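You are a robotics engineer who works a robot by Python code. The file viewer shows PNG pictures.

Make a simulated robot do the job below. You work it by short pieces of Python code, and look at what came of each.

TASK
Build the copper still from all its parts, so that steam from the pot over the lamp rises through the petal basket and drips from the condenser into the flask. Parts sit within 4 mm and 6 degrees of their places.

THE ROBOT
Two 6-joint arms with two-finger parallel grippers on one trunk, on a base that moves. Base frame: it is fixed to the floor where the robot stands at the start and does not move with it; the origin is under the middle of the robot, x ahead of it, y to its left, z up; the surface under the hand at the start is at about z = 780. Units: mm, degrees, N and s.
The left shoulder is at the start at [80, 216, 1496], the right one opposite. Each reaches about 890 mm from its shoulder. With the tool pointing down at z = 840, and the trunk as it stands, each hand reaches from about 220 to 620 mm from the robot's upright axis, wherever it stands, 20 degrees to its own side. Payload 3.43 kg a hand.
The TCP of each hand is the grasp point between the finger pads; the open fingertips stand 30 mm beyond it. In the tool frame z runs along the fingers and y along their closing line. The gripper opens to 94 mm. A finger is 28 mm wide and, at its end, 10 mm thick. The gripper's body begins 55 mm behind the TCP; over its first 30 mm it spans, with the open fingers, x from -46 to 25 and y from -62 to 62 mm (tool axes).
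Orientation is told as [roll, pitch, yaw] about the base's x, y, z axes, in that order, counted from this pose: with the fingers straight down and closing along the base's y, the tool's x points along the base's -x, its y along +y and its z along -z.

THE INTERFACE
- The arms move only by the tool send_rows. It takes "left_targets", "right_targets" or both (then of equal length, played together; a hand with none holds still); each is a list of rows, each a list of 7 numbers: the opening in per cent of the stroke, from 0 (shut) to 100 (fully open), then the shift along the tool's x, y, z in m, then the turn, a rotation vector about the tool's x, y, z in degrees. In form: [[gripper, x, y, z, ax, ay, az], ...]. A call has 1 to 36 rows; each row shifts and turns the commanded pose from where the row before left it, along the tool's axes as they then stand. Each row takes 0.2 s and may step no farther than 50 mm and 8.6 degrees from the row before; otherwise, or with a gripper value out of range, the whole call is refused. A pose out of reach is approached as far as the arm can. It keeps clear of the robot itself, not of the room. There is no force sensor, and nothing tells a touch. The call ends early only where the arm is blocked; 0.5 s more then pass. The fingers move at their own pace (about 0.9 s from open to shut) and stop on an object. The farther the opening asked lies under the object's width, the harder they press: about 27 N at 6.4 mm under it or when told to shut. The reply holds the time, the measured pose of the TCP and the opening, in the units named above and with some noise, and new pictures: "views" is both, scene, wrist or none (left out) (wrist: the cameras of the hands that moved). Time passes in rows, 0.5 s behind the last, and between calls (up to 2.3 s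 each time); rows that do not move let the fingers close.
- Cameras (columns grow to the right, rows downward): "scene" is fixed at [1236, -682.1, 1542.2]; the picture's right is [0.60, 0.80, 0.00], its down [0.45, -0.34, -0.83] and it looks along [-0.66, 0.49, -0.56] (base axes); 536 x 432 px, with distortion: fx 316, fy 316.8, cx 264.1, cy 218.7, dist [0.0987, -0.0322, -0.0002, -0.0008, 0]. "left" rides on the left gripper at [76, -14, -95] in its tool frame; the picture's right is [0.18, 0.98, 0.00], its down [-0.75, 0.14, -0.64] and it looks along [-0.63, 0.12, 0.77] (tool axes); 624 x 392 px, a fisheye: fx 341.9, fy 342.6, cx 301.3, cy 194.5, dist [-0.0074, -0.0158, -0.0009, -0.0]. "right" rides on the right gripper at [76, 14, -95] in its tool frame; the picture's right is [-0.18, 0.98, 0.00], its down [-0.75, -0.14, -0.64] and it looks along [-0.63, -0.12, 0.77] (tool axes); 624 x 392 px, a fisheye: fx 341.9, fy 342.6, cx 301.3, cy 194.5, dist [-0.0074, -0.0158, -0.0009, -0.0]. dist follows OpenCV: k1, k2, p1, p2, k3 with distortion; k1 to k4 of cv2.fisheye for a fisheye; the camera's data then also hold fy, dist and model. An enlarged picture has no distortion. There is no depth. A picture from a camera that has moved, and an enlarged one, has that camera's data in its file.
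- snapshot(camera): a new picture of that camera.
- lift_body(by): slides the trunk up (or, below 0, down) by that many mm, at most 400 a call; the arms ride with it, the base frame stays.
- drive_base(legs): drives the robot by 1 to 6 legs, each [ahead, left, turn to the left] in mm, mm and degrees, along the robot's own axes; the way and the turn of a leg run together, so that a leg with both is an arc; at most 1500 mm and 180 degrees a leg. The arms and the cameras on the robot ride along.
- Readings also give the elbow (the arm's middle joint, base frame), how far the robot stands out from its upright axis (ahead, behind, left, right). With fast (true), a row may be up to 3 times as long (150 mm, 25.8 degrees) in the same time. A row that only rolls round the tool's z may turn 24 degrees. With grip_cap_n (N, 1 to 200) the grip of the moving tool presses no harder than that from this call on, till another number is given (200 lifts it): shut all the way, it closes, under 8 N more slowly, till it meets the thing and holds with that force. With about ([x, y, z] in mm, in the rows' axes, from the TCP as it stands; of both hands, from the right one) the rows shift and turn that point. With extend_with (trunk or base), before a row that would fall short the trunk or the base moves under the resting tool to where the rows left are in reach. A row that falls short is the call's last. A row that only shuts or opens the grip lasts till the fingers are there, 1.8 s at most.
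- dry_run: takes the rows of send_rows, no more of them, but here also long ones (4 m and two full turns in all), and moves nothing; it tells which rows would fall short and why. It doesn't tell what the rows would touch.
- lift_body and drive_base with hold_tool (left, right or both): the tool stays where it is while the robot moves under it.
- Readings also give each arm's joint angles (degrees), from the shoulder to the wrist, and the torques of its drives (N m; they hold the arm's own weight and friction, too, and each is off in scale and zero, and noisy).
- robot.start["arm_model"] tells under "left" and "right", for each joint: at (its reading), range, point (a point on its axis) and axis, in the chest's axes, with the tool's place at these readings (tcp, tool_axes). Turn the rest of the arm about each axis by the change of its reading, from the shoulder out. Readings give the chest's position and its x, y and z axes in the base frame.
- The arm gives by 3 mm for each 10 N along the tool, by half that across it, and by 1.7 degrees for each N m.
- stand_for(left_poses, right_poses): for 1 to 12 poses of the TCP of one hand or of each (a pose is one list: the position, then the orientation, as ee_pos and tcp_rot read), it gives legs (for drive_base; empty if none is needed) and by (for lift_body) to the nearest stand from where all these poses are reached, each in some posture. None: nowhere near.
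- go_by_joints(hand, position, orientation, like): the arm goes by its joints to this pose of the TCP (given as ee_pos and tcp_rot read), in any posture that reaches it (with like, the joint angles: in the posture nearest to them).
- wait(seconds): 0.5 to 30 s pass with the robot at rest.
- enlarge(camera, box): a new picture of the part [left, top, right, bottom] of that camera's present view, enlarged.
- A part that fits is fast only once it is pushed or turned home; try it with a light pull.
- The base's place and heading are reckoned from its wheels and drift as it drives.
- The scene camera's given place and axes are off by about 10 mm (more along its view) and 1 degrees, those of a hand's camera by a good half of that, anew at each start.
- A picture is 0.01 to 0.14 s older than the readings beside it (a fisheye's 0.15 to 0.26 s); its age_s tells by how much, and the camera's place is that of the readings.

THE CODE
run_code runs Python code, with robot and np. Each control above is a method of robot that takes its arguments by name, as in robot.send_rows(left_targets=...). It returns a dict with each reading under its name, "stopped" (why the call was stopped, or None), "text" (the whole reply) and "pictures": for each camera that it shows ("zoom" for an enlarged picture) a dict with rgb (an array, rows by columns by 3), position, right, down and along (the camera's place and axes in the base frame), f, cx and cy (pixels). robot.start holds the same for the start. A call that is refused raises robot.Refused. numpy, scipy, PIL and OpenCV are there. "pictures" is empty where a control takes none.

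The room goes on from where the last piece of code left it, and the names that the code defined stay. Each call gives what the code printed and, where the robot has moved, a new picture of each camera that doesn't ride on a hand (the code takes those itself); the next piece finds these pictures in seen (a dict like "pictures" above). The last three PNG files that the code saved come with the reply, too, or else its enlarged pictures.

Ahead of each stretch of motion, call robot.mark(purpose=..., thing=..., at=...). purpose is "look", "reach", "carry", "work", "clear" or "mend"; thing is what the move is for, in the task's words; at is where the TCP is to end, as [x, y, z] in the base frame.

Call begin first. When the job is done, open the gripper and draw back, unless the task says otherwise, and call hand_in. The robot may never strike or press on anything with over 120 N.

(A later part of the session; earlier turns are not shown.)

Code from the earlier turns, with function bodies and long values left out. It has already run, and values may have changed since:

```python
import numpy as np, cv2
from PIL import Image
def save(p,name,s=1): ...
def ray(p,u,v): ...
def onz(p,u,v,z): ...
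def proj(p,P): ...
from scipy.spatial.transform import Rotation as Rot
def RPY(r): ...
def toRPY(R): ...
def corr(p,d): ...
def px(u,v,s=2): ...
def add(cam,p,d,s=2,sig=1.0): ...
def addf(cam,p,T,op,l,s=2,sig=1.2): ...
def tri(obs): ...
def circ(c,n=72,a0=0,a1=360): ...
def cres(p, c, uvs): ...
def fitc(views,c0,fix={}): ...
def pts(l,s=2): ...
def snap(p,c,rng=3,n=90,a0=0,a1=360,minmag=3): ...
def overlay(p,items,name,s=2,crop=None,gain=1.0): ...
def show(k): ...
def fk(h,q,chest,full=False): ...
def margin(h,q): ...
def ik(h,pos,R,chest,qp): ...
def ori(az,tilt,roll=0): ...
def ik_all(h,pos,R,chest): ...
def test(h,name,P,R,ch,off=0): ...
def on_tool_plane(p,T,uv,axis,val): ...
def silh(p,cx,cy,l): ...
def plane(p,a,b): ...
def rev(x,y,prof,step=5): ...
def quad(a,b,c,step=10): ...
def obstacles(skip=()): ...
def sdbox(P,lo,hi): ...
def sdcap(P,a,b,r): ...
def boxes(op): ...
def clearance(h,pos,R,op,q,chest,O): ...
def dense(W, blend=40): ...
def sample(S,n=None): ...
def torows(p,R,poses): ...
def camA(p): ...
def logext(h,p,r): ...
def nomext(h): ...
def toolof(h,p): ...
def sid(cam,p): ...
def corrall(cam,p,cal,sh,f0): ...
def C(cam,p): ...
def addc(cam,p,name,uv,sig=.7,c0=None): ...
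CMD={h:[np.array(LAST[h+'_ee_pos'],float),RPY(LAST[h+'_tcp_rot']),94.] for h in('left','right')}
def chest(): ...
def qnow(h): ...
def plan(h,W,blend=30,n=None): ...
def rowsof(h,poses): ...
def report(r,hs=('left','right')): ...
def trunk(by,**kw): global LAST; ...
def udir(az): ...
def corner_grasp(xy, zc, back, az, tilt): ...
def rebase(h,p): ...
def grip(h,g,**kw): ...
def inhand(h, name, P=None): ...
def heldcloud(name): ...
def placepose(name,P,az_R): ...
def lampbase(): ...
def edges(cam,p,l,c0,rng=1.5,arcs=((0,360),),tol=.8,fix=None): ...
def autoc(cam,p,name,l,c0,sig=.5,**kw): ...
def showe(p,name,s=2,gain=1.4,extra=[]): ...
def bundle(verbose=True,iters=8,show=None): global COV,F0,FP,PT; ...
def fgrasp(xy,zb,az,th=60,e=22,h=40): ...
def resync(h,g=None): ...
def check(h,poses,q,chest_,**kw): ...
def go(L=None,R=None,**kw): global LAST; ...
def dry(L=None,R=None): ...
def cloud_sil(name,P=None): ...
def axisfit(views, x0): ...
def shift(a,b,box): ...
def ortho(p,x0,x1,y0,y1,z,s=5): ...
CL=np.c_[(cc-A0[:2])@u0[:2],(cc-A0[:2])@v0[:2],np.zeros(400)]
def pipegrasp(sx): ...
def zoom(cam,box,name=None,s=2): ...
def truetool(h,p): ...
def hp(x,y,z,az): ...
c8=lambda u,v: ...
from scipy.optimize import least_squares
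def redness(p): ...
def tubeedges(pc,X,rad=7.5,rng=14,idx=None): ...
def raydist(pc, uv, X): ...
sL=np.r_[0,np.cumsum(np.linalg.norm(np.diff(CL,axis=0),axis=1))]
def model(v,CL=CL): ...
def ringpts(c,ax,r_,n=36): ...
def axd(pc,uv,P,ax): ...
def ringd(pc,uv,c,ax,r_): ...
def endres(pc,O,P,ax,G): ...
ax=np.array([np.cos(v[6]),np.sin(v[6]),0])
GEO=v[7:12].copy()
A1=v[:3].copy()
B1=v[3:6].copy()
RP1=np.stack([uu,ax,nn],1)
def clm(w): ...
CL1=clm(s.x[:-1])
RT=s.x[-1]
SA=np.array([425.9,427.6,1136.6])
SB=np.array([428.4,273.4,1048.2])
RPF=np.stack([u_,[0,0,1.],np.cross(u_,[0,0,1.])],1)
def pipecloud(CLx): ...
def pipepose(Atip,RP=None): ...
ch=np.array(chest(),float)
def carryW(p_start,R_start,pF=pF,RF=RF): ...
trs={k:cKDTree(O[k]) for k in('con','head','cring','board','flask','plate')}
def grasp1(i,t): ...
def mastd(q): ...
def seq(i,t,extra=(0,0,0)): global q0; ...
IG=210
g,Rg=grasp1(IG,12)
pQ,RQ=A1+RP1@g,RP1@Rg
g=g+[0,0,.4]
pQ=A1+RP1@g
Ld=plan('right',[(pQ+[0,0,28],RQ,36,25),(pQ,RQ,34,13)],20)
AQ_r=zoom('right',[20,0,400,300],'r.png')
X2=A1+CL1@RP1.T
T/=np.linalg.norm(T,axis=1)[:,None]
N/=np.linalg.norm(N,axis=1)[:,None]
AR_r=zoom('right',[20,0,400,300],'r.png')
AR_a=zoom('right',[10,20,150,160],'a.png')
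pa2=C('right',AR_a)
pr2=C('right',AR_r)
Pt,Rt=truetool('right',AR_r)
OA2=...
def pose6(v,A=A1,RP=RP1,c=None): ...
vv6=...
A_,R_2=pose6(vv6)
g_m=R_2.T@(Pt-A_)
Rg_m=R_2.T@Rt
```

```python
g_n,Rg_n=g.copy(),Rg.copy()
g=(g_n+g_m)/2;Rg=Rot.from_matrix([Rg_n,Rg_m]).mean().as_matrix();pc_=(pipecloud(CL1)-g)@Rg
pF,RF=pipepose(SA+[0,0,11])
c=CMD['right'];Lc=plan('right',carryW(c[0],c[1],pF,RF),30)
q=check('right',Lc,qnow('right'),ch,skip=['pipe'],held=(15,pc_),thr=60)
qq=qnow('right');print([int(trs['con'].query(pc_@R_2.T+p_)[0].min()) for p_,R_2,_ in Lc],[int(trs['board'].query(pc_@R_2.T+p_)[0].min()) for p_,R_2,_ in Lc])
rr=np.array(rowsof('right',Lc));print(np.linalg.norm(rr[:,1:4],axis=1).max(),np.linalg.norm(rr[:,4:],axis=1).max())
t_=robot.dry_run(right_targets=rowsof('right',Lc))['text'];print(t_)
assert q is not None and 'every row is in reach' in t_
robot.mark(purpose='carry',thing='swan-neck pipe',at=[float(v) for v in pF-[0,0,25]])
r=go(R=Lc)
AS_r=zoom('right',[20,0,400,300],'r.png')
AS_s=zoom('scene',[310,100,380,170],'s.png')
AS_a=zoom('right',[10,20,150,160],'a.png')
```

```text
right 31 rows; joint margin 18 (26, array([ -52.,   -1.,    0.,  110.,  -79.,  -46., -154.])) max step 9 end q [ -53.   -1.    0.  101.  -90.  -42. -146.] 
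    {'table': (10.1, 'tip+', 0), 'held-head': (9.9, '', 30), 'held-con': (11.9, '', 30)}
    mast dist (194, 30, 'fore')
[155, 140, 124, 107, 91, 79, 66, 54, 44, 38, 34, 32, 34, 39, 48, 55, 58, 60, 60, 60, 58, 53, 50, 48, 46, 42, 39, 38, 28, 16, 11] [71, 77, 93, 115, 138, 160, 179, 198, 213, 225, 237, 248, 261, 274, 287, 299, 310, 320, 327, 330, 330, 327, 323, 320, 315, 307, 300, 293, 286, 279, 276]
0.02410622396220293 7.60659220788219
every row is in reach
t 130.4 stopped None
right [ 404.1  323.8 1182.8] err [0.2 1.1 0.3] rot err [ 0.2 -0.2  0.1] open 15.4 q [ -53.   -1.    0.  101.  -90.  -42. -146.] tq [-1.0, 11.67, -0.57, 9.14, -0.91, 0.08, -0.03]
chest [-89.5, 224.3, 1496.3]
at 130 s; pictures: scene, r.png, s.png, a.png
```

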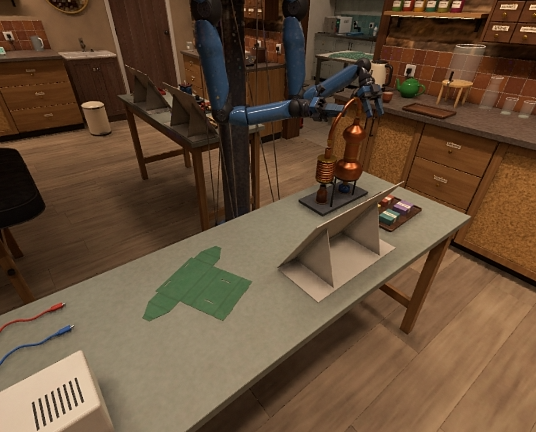

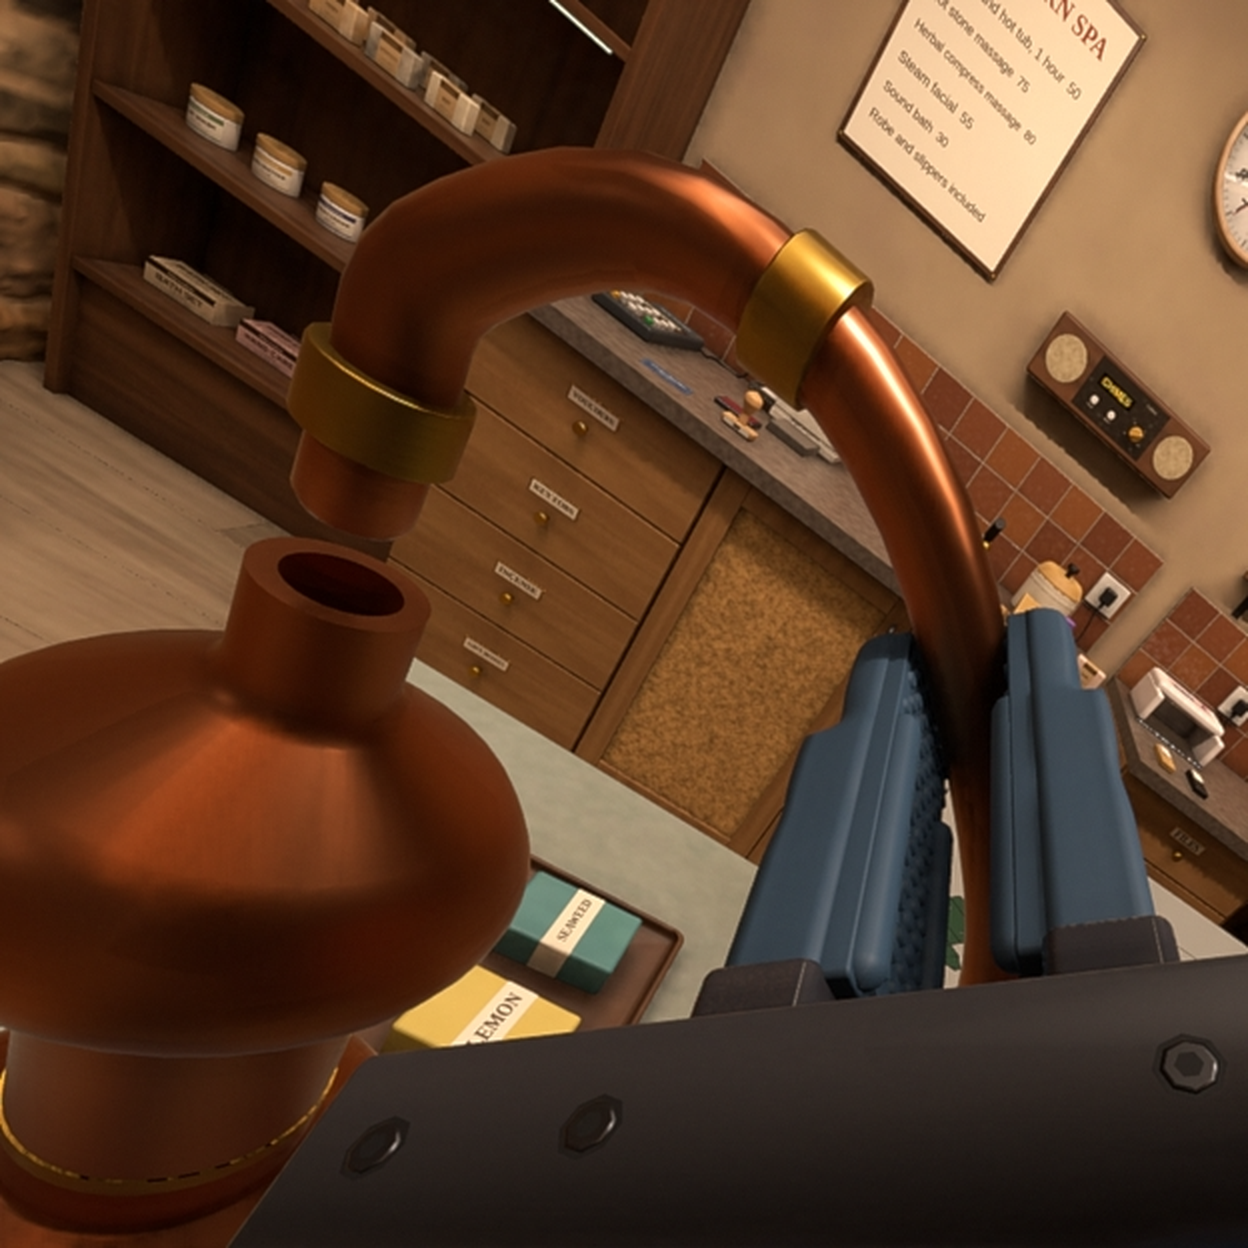

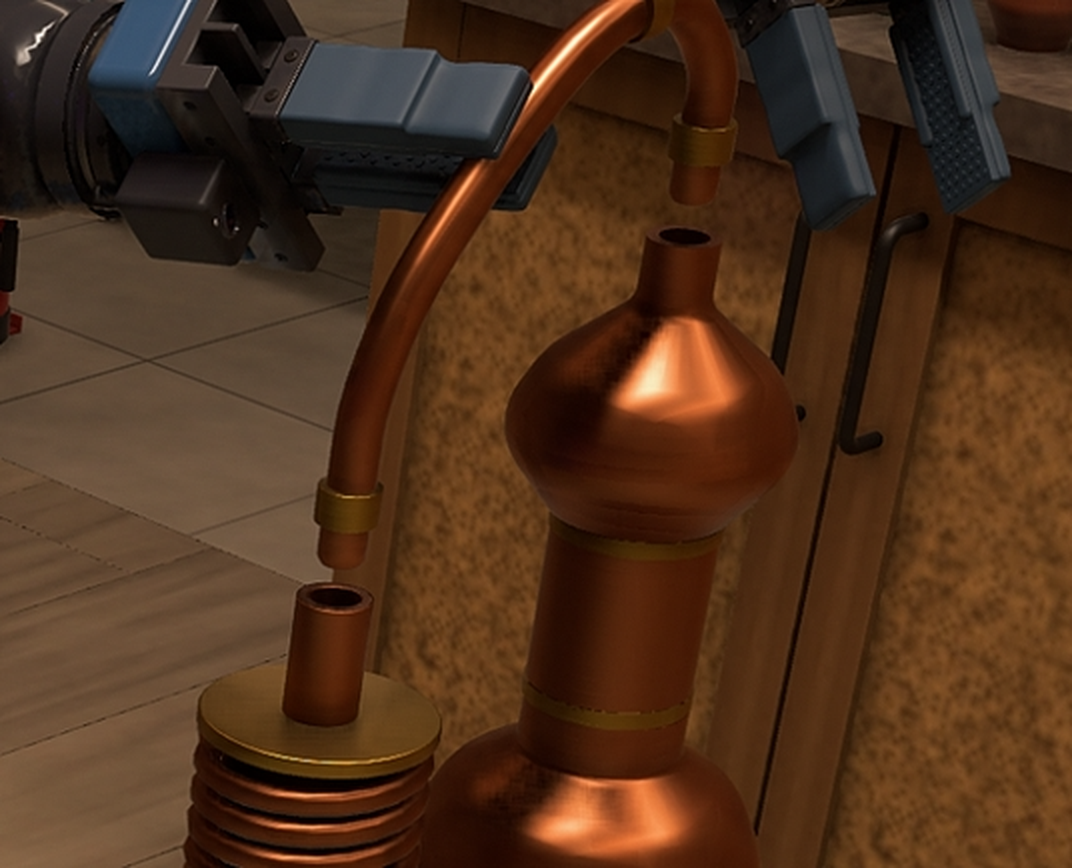

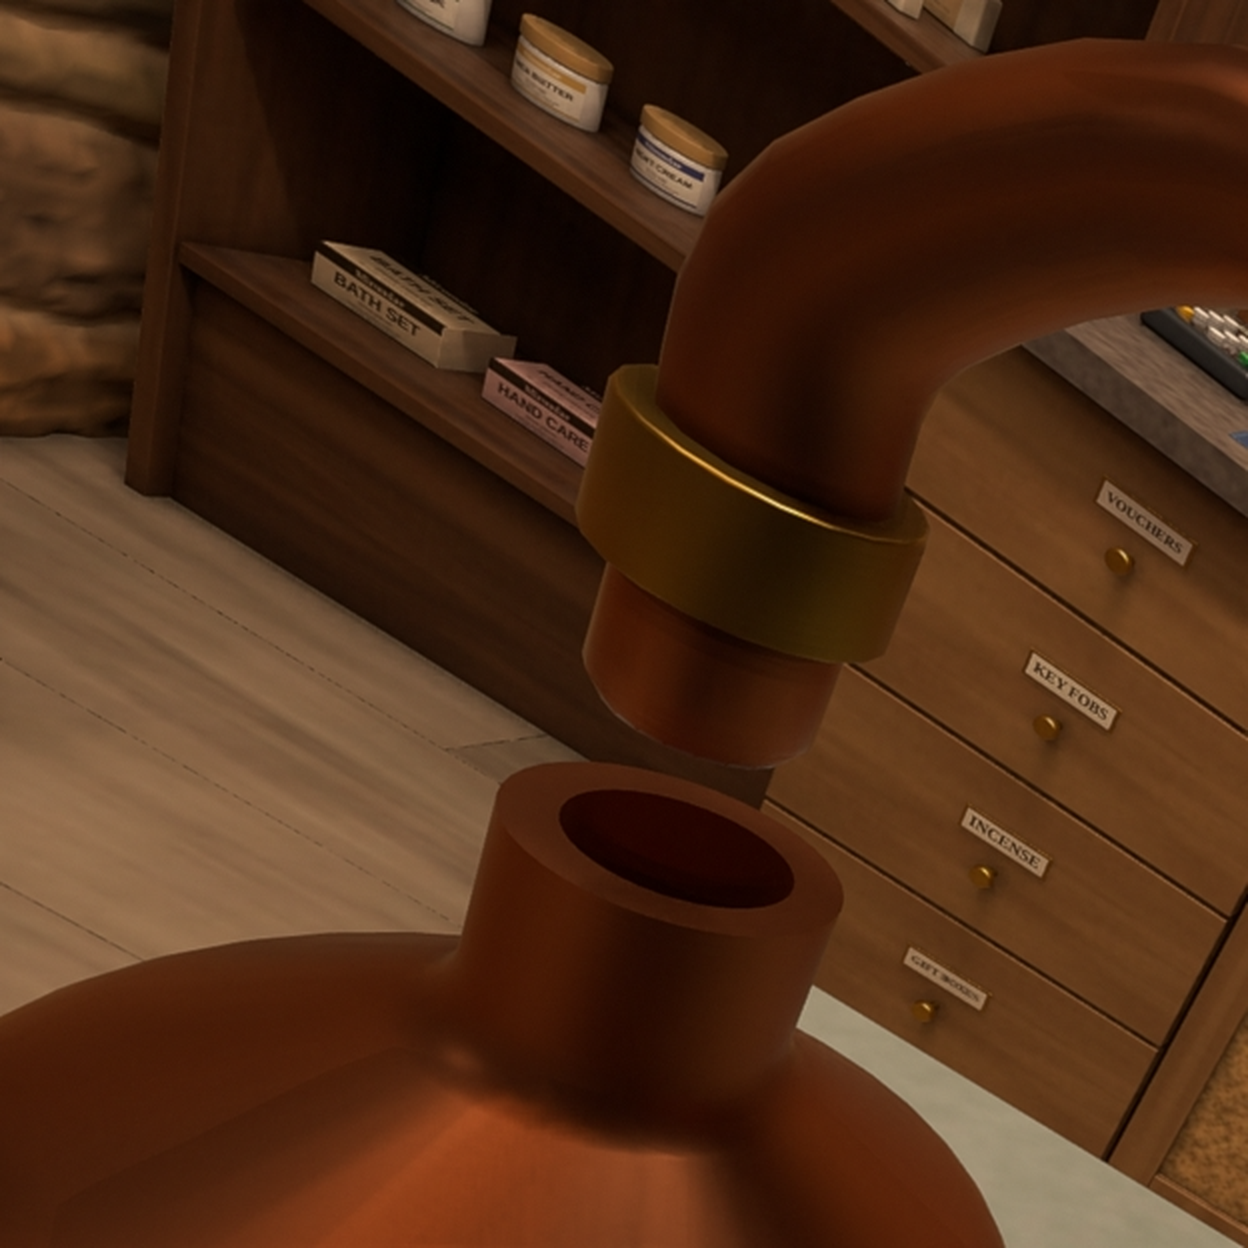

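```python
AS_l=zoom('left',[0,50,130,230],'l.png')
im=np.clip(AS_s['rgb'].astype(float)*1.8,0,255).astype(np.uint8)
a=Image.fromarray(im).crop((310,50,380,150)).resize((700,1000),Image.LANCZOS);b=Image.fromarray(im).crop((135,230,205,330)).resize((700,1000),Image.LANCZOS)
W_=Image.new('RGB',(1400,1000));W_.paste(a,(0,0));W_.paste(b,(700,0));W_.save('c.png')
```

```text
at 130 s; pictures: l.png, c.png
```

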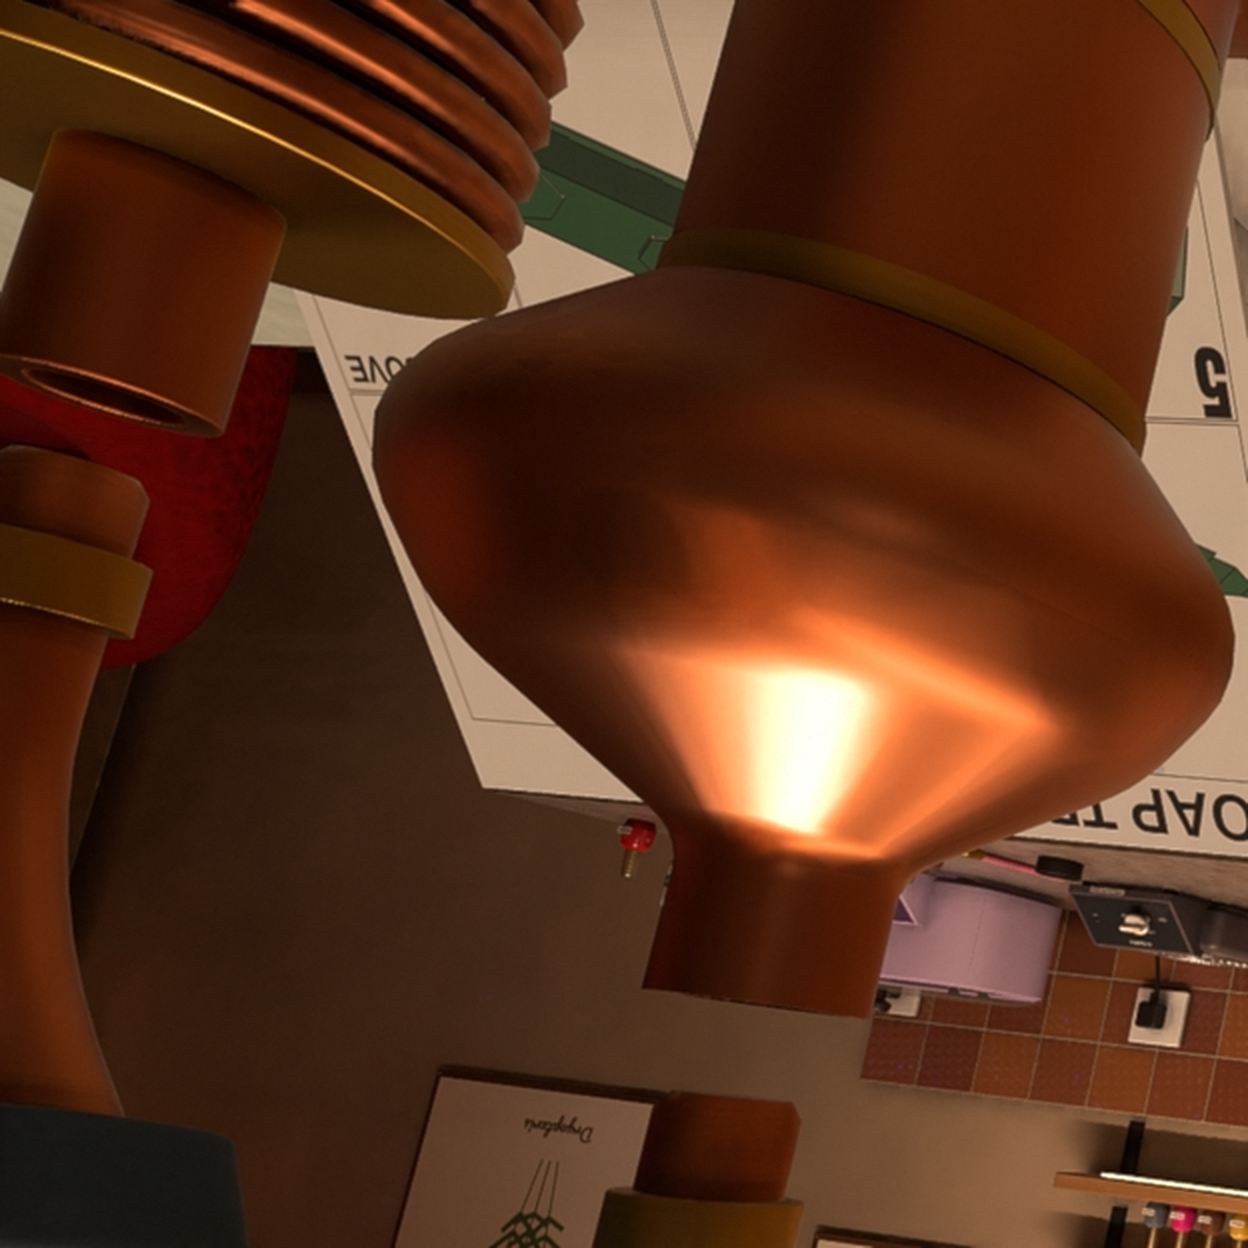

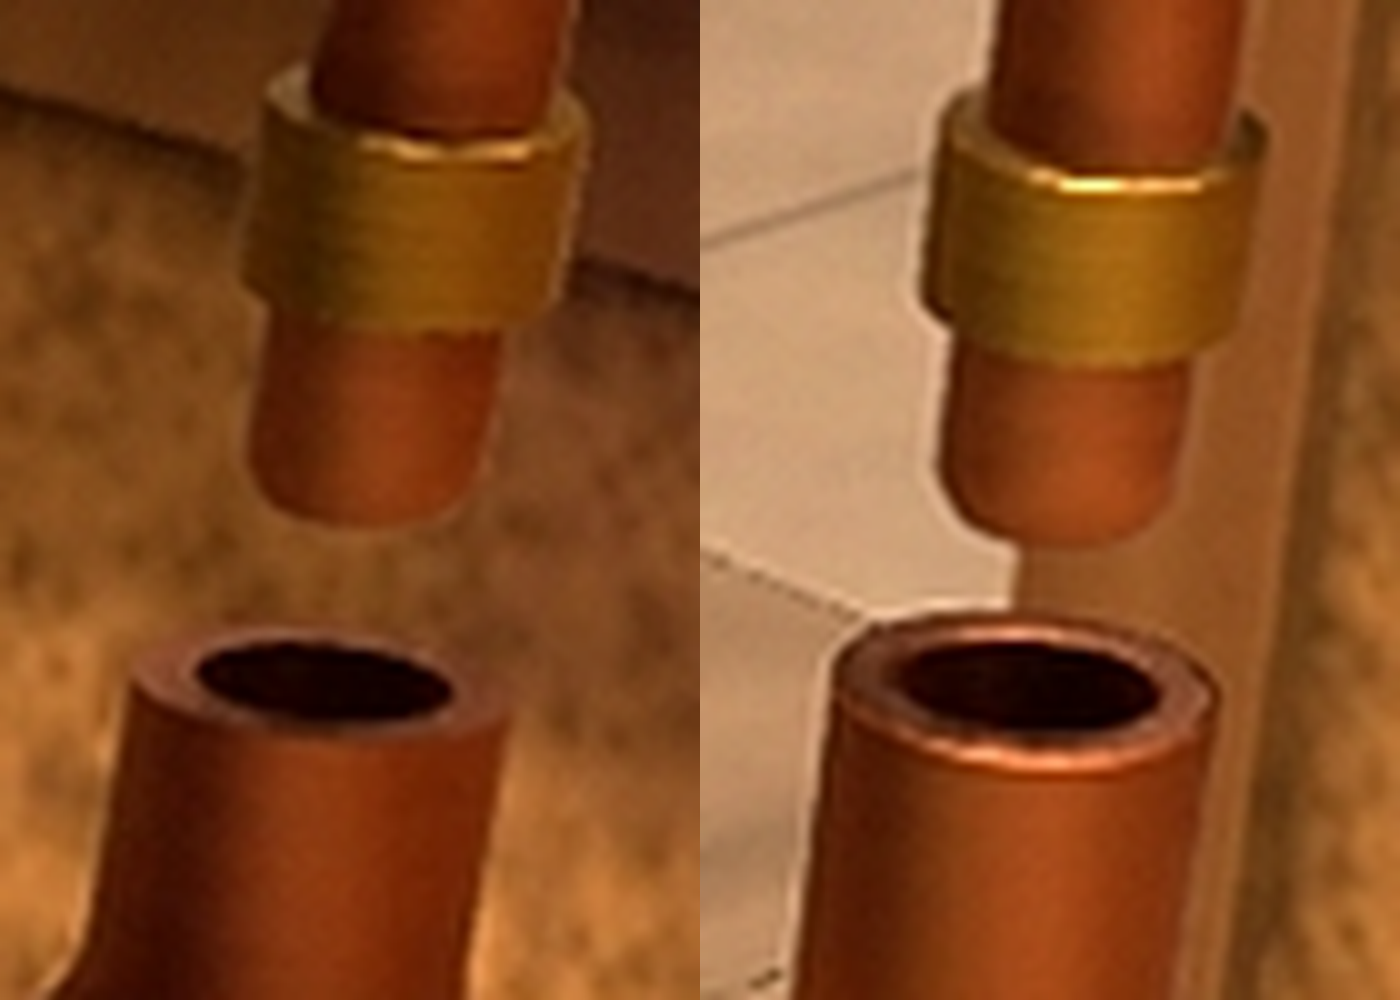

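```python
psS,plS,paS=C('scene',AS_s),C('left',AS_l),C('right',AS_a)
sA=lambda l:pts([(620+u/5-.4,100+v/5-.4) for u,v in l]);sB=lambda l:pts([(270+(u-700)/5-.4,460+v/5-.4) for u,v in l])
Z=np.array([0,0,1.])
def sockres(pc,O,S):
    out=[]
    if 'sil' in O:out.append(axd(pc,O['sil'],S,Z)-12.5)
    if 'o' in O:out.append(ringd(pc,O['o'],S,Z,12.5))
    if 'i' in O:out.append(ringd(pc,O['i'],S,Z,8.45))
    return np.concatenate(out)
OA3={k:v_+[-.5,-.4] for k,v_ in OA2.items()}
VIEWS=[('sA',psS,0,dict(sp=sA([(255,400),(492,420)]),co=sA([(255,200),(575,220)]),tip=sA([(365,528)]),lo=sA([(400,333)])),dict(sil=sA([(120,760),(497,760),(97,900),(478,900)]),i=sA([(197,675),(320,641),(456,692),(330,722)])),.25),
 ('sB',psS,1,dict(sp=sB([(945,410),(1186,420)]),co=sB([(933,220),(1255,230)]),tip=sB([(1060,548)]),lo=sB([(1090,367)])),dict(sil=sB([(818,780),(1207,790),(800,950),(1185,950)]),i=sB([(903,680),(1030,642),(1161,695),(1035,735)])),.25),
 ('lA',plS,0,dict(sp=pts([(648,1130),(797,1145)]),co=pts([(603,1210),(800,1220)]),tip=pts([(730,1096)]),lo=pts([(700,1193)])),dict(sil=pts([(646,978),(870,1005),(664,900),(888,925)]),o=pts([(750,1003)])),.15),
 ('lB',plS,1,dict(sp=pts([(146,505),(135,550)]),co=pts([(151,577),(135,630)]),tip=pts([(30,447),(90,461)]),lo=pts([(60,537)])),dict(sil=pts([(226,420),(280,240),(45,165),(5,290)]),o=pts([(200,437),(100,380)])),.25),
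 ('rA',paS,0,OA3,dict(o=pts([(497,795),(520,770),(580,762),(680,777),(760,810),(825,860),(843,900),(820,930),(760,938),(660,920),(560,872),(510,828)]),i=pts([(560,820),(590,792),(650,792),(740,826),(794,880),(760,907),(690,903),(610,872)]),sil=pts([(490,830),(466,920),(832,935),(803,1010)])),.1)]
Pt,Rt=truetool('right',AS_a);RPn=Rt@Rg.T;An=Pt-RPn@g;Bloc=np.array([155.2,-88.6,0])
print('by reading: A',An-SA,'B',An+RPn@Bloc-SB,'rot',Rot.from_matrix(RPn@RPF.T).as_rotvec(degrees=True))
def unpack(v):
    RP=Rot.from_rotvec(np.radians(v[3:6])).as_matrix()@RPn;A=An+v[:3];return A,A+RP@Bloc,RP,SA+v[6:9],SB+v[9:12]
def f(v,det=False):
    A,B,RP,Sa,Sb=unpack(v);out=[]
    for k,(nm,pc,e,Ot,Os,sg) in enumerate(VIEWS):
        sh=v[12+3*k:15+3*k]
        a=endres(pc,Ot,(A,B)[e]+sh,RP[:,1],GEO);b=sockres(pc,Os,(Sa,Sb)[e]+sh)
        if det:print(nm,a.round(2).tolist(),b.round(2).tolist(),sh.round(1))
        out+=[a/sg,b/sg,sh/(.7 if nm[0]=='s' else 5)]
    return np.concatenate(out+[v[:3]/3,v[3:6]/.7,v[6:12]/.8])
s=least_squares(f,np.zeros(27),loss='soft_l1',f_scale=1.5);f(s.x,True)
A,B,RP,Sa,Sb=unpack(s.x);Cv=np.linalg.inv(s.jac.T@s.jac)
def offs(v):
    A,B,RP,Sa,Sb=unpack(v);return np.r_[A-Sa,B-Sb]
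Jo=np.array([(offs(s.x+1e-3*e)-offs(s.x))/1e-3 for e in np.eye(27)]).T
print('offs',offs(s.x).round(2).tolist(),'sd',np.sqrt(np.diag(Jo@Cv@Jo.T)).round(2).tolist(),'rot',Rot.from_matrix(RP@RPF.T).as_rotvec(degrees=True),s.x[:12].round(2))
```

```text
by reading: A [-0.7  1.5 13.7] B [-0.1  0.9 12.9] rot [ 0.2 -0.2  0.1]
sA [-0.24, -0.24, -0.68, 0.23, 1.72, 1.3] [-0.04, -0.89, -0.09, -0.49, 0.05, 0.71, 0.12, 0.51] [ 0.2  0.3 -0. ]
sB [-0.31, -0.14, -0.62, 0.07, 0.54, 0.0] [0.24, -0.4, 0.02, -0.39, 0.32, 0.02, 0.03, 0.39] [ 0.1  0.1 -0.3]
lA [0.23, 0.09, 0.09, -0.12, 0.18, 0.15] [-0.33, 0.01, -0.15, -0.06, 0.01] [-1.  -4.   0.6]
lB [-0.38, -0.05, -0.18, -0.1, 0.09, 0.15, 0.04] [0.16, 0.02, -0.19, -0.33, 0.16, 0.12] [-0.7 -7.  -0.1]
rA [0.15, 0.07, 0.09, 0.1, 0.02, 0.05, 0.06, 0.09, 0.06, 0.05, 0.01, 0.11, 0.02, 0.21, 0.1, 0.08, 0.01, 0.26, 0.08, 0.03, 0.1] [-0.13, -0.03, -0.04, -0.05, 0.03, 0.01, 0.09, 0.1, 0.05, 0.16, 0.15, 0.12, 0.07, 0.0, 0.27, 0.26, 0.01, 0.04, 0.1, 0.15, 0.07, 0.03, 0.09, 0.06] [0.3 0.8 0.7]
offs [-1.1, 1.25, 13.66, -0.35, 0.27, 12.25] sd [0.11, 0.09, 0.1, 0.36, 0.49, 0.22] rot [ 0.3 -0.1  0.1] [-0.1 -0.3 -0.4  0.1  0.2  0.1  0.3 -0.1 -0.4  0.1  0.4 -0. ]
at 130 s; pictures: none, as the robot has not moved
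```

```python
tq0=np.array(r['right_joint torques'])
p0,R0_=CMD['right'][0].copy(),CMD['right'][1].copy()
Rz=Rot.from_euler('z',-.2,degrees=True).as_matrix();mid=(A+B)/2
p1=Rz@(p0-mid)+mid+[.75,-.8,0];R1=Rz@R0_
Li=plan('right',[(p1+[0,0,-8],R1,0,8),(p1+[0,0,-18.5],R1,0,5)],15);print(len(Li),p1-p0)
r=go(R=Li)
print(np.array(r['right_joint torques'])-tq0)
AT_s=zoom('scene',[310,100,380,170],'s.png')
AT_a=zoom('right',[10,20,150,160],'a.png')
AT_l=zoom('left',[0,50,130,230],'l.png')
```

```text
4 [ 0.6 -0.7  0. ]
t 131.5 stopped None
right [ 404.1  321.4 1164.6] err [-0.4 -0.6  0.6] rot err [ 0.2 -0.2  0.2] open 15.4 q [ -53.   -1.    0.   98.  -94.  -42. -141.] tq [-0.23, 10.65, -0.6, 9.07, -0.96, 0.11, 0.02]
chest [-89.6, 224.1, 1496.3]
[ 0.8 -1.  -0.  -0.1 -0.   0.   0.1]
at 132 s; pictures: scene, s.png, a.png, l.png
```

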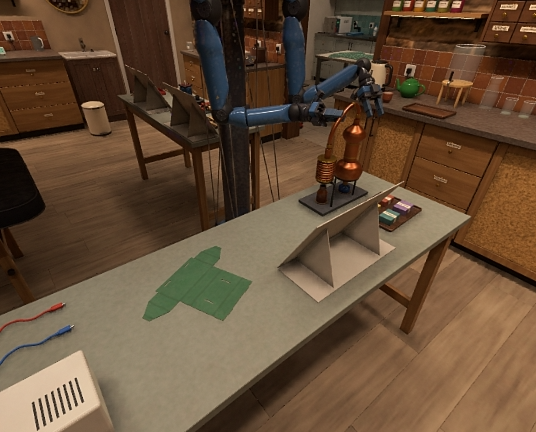

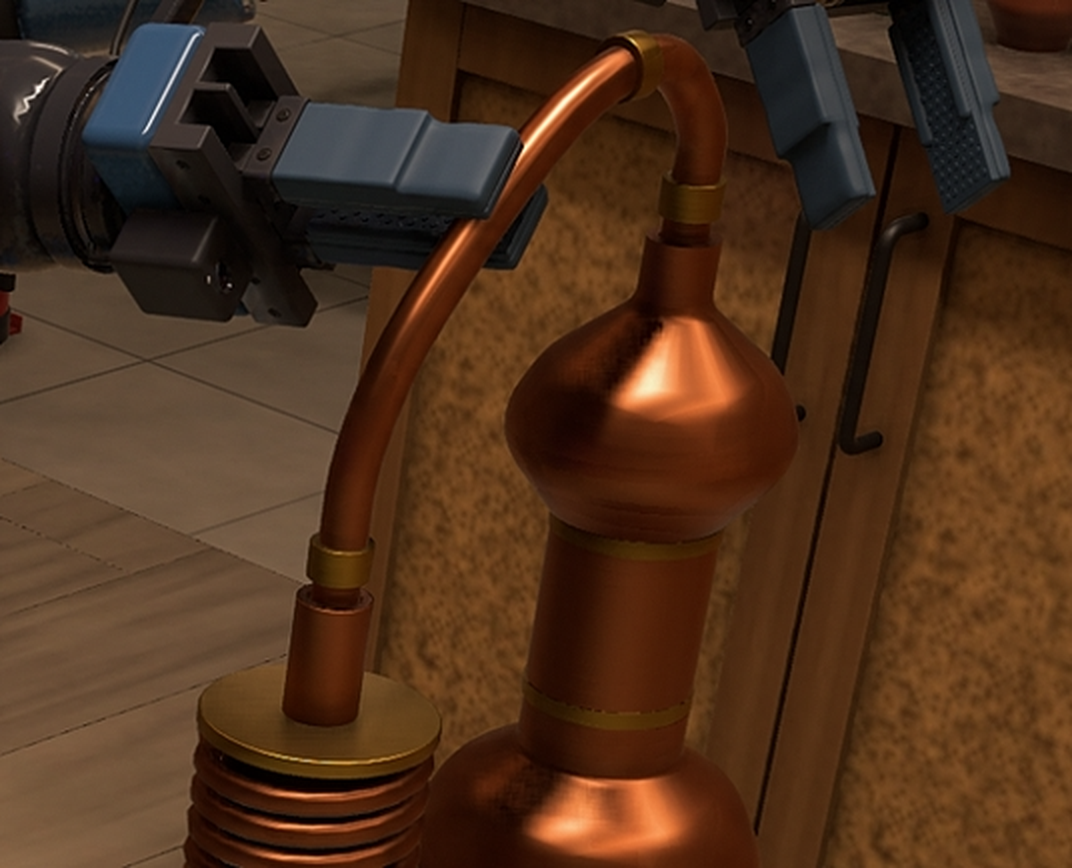

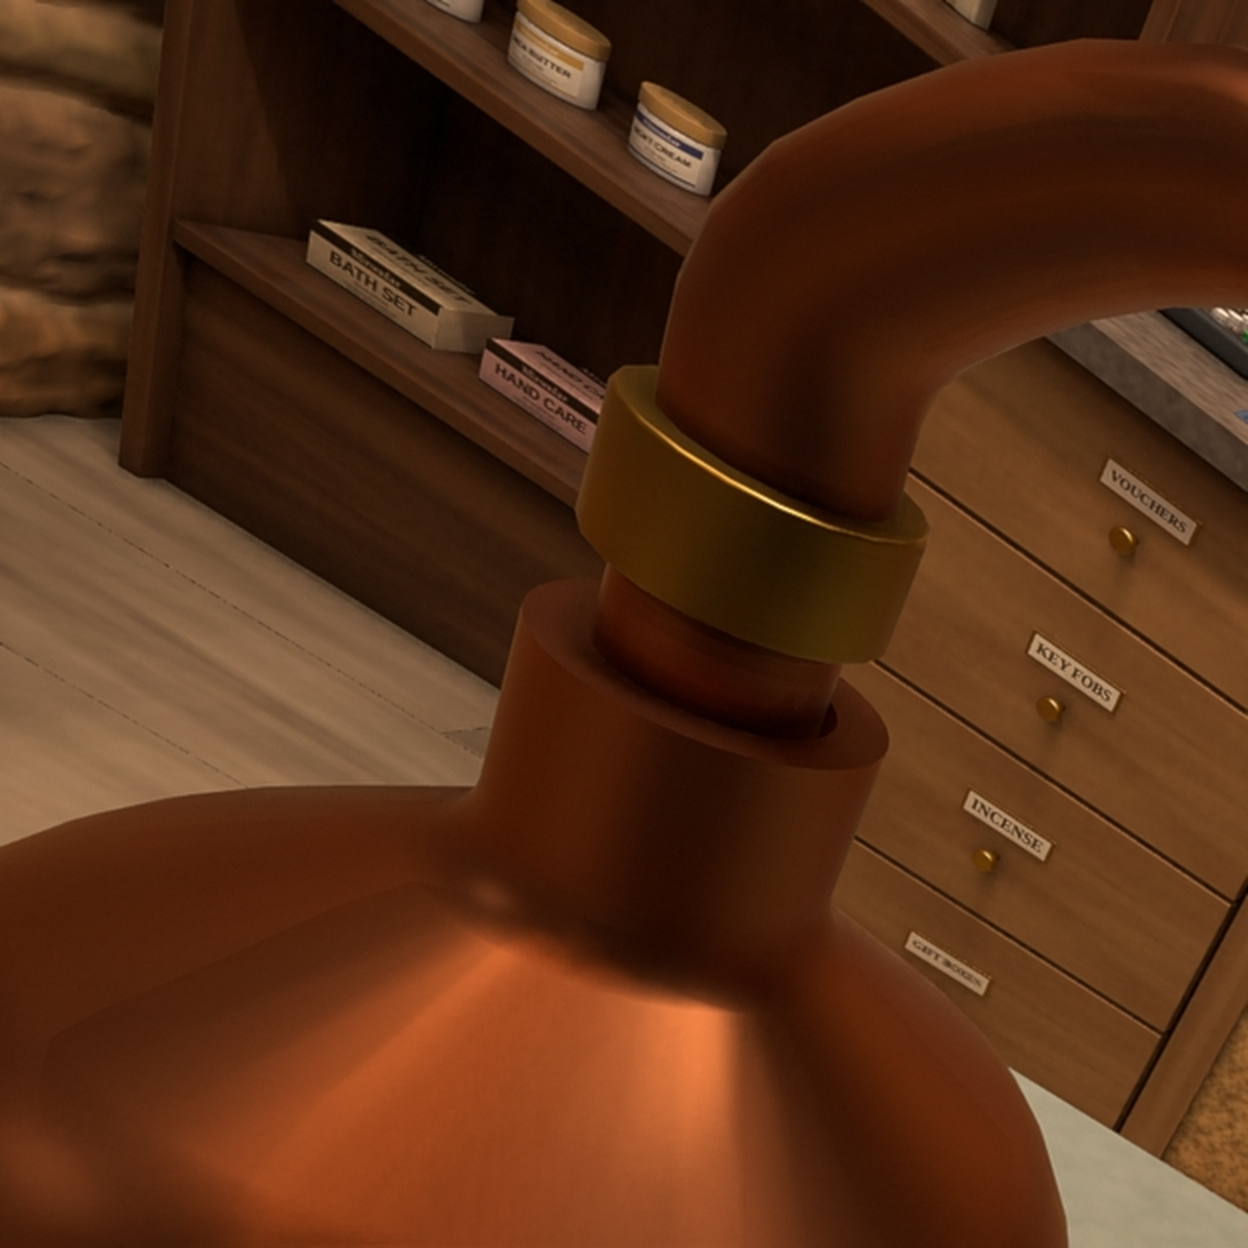

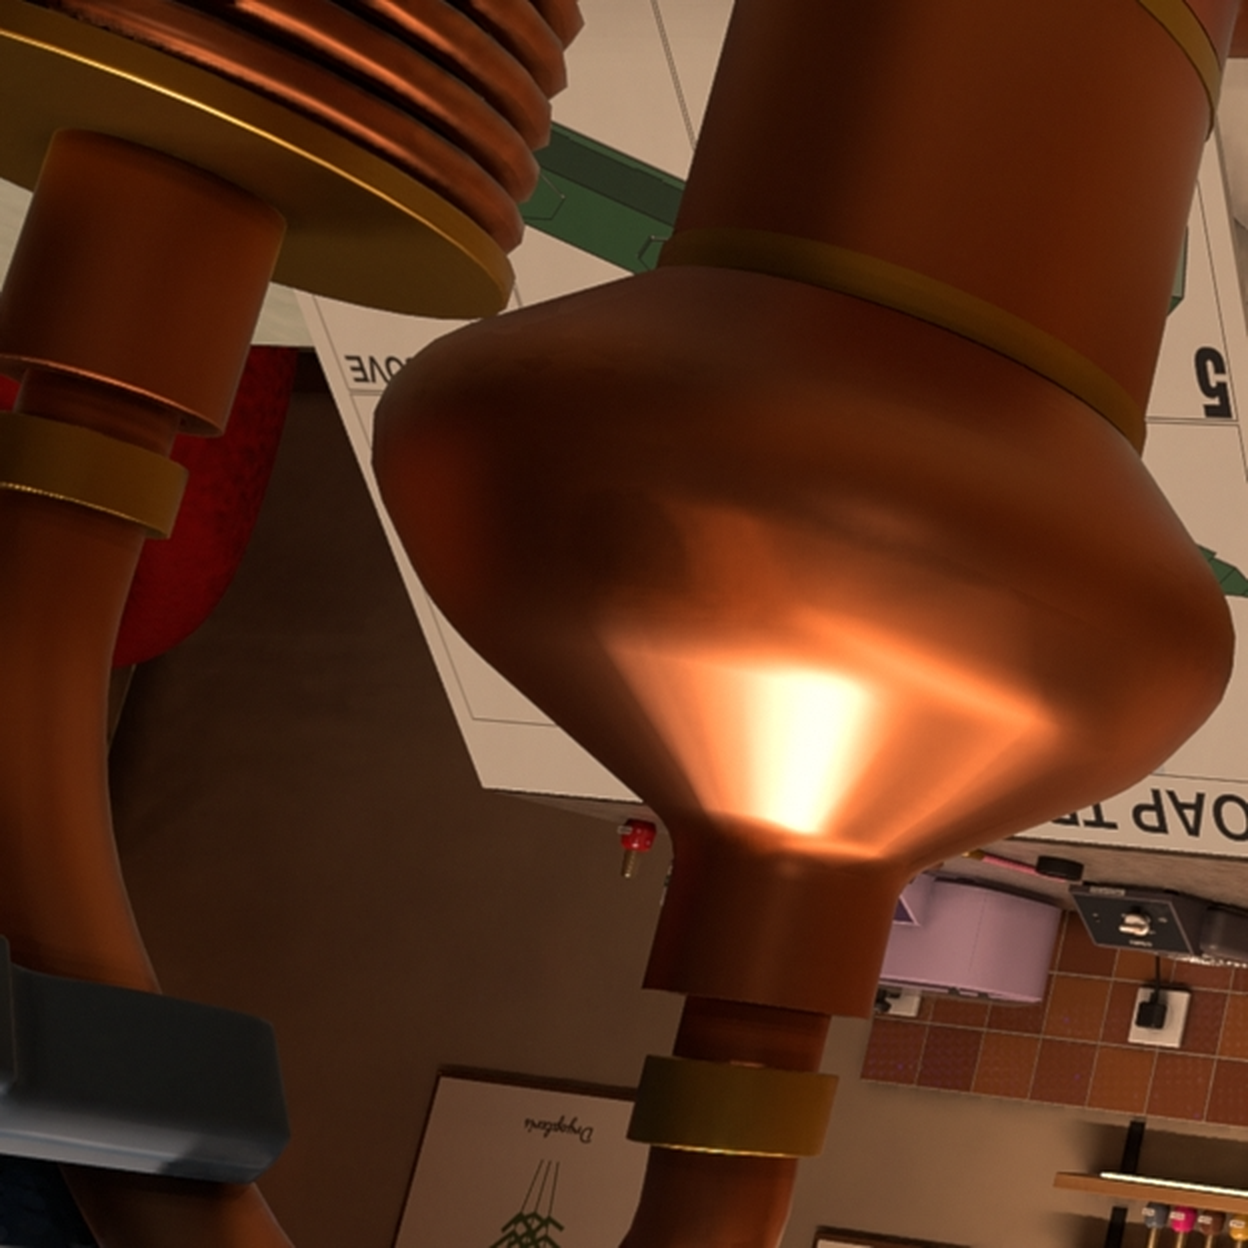

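```python
tq0=np.array(r['right_joint torques'])
p1=CMD['right'][0].copy()
Li=plan('right',[(p1+[.25,-.1,-10.3],R1,0,4.5)],10);print(len(Li))
r=go(R=Li)
print(np.array(r['right_joint torques'])-tq0)
AU_s=zoom('scene',[310,100,380,170],'s.png')
AU_a=zoom('right',[10,20,150,160],'a.png')
AU_l=zoom('left',[0,50,130,230],'l.png')
```

```text
3
t 132.4 stopped None
right [ 404.3  323.6 1158. ] err [-0.5  1.7  4.3] rot err [ 0.  -0.6  0.1] open 15.4 q [ -53.   -1.    0.   96.  -96.  -42. -138.] tq [-0.95, 8.37, -0.55, 5.27, 0.23, 0.21, 0.25]
chest [-90.1, 224.6, 1494.9]
[-0.7 -2.3  0.  -3.8  1.2  0.1  0.2]
at 132 s; pictures: scene, s.png, a.png, l.png
```

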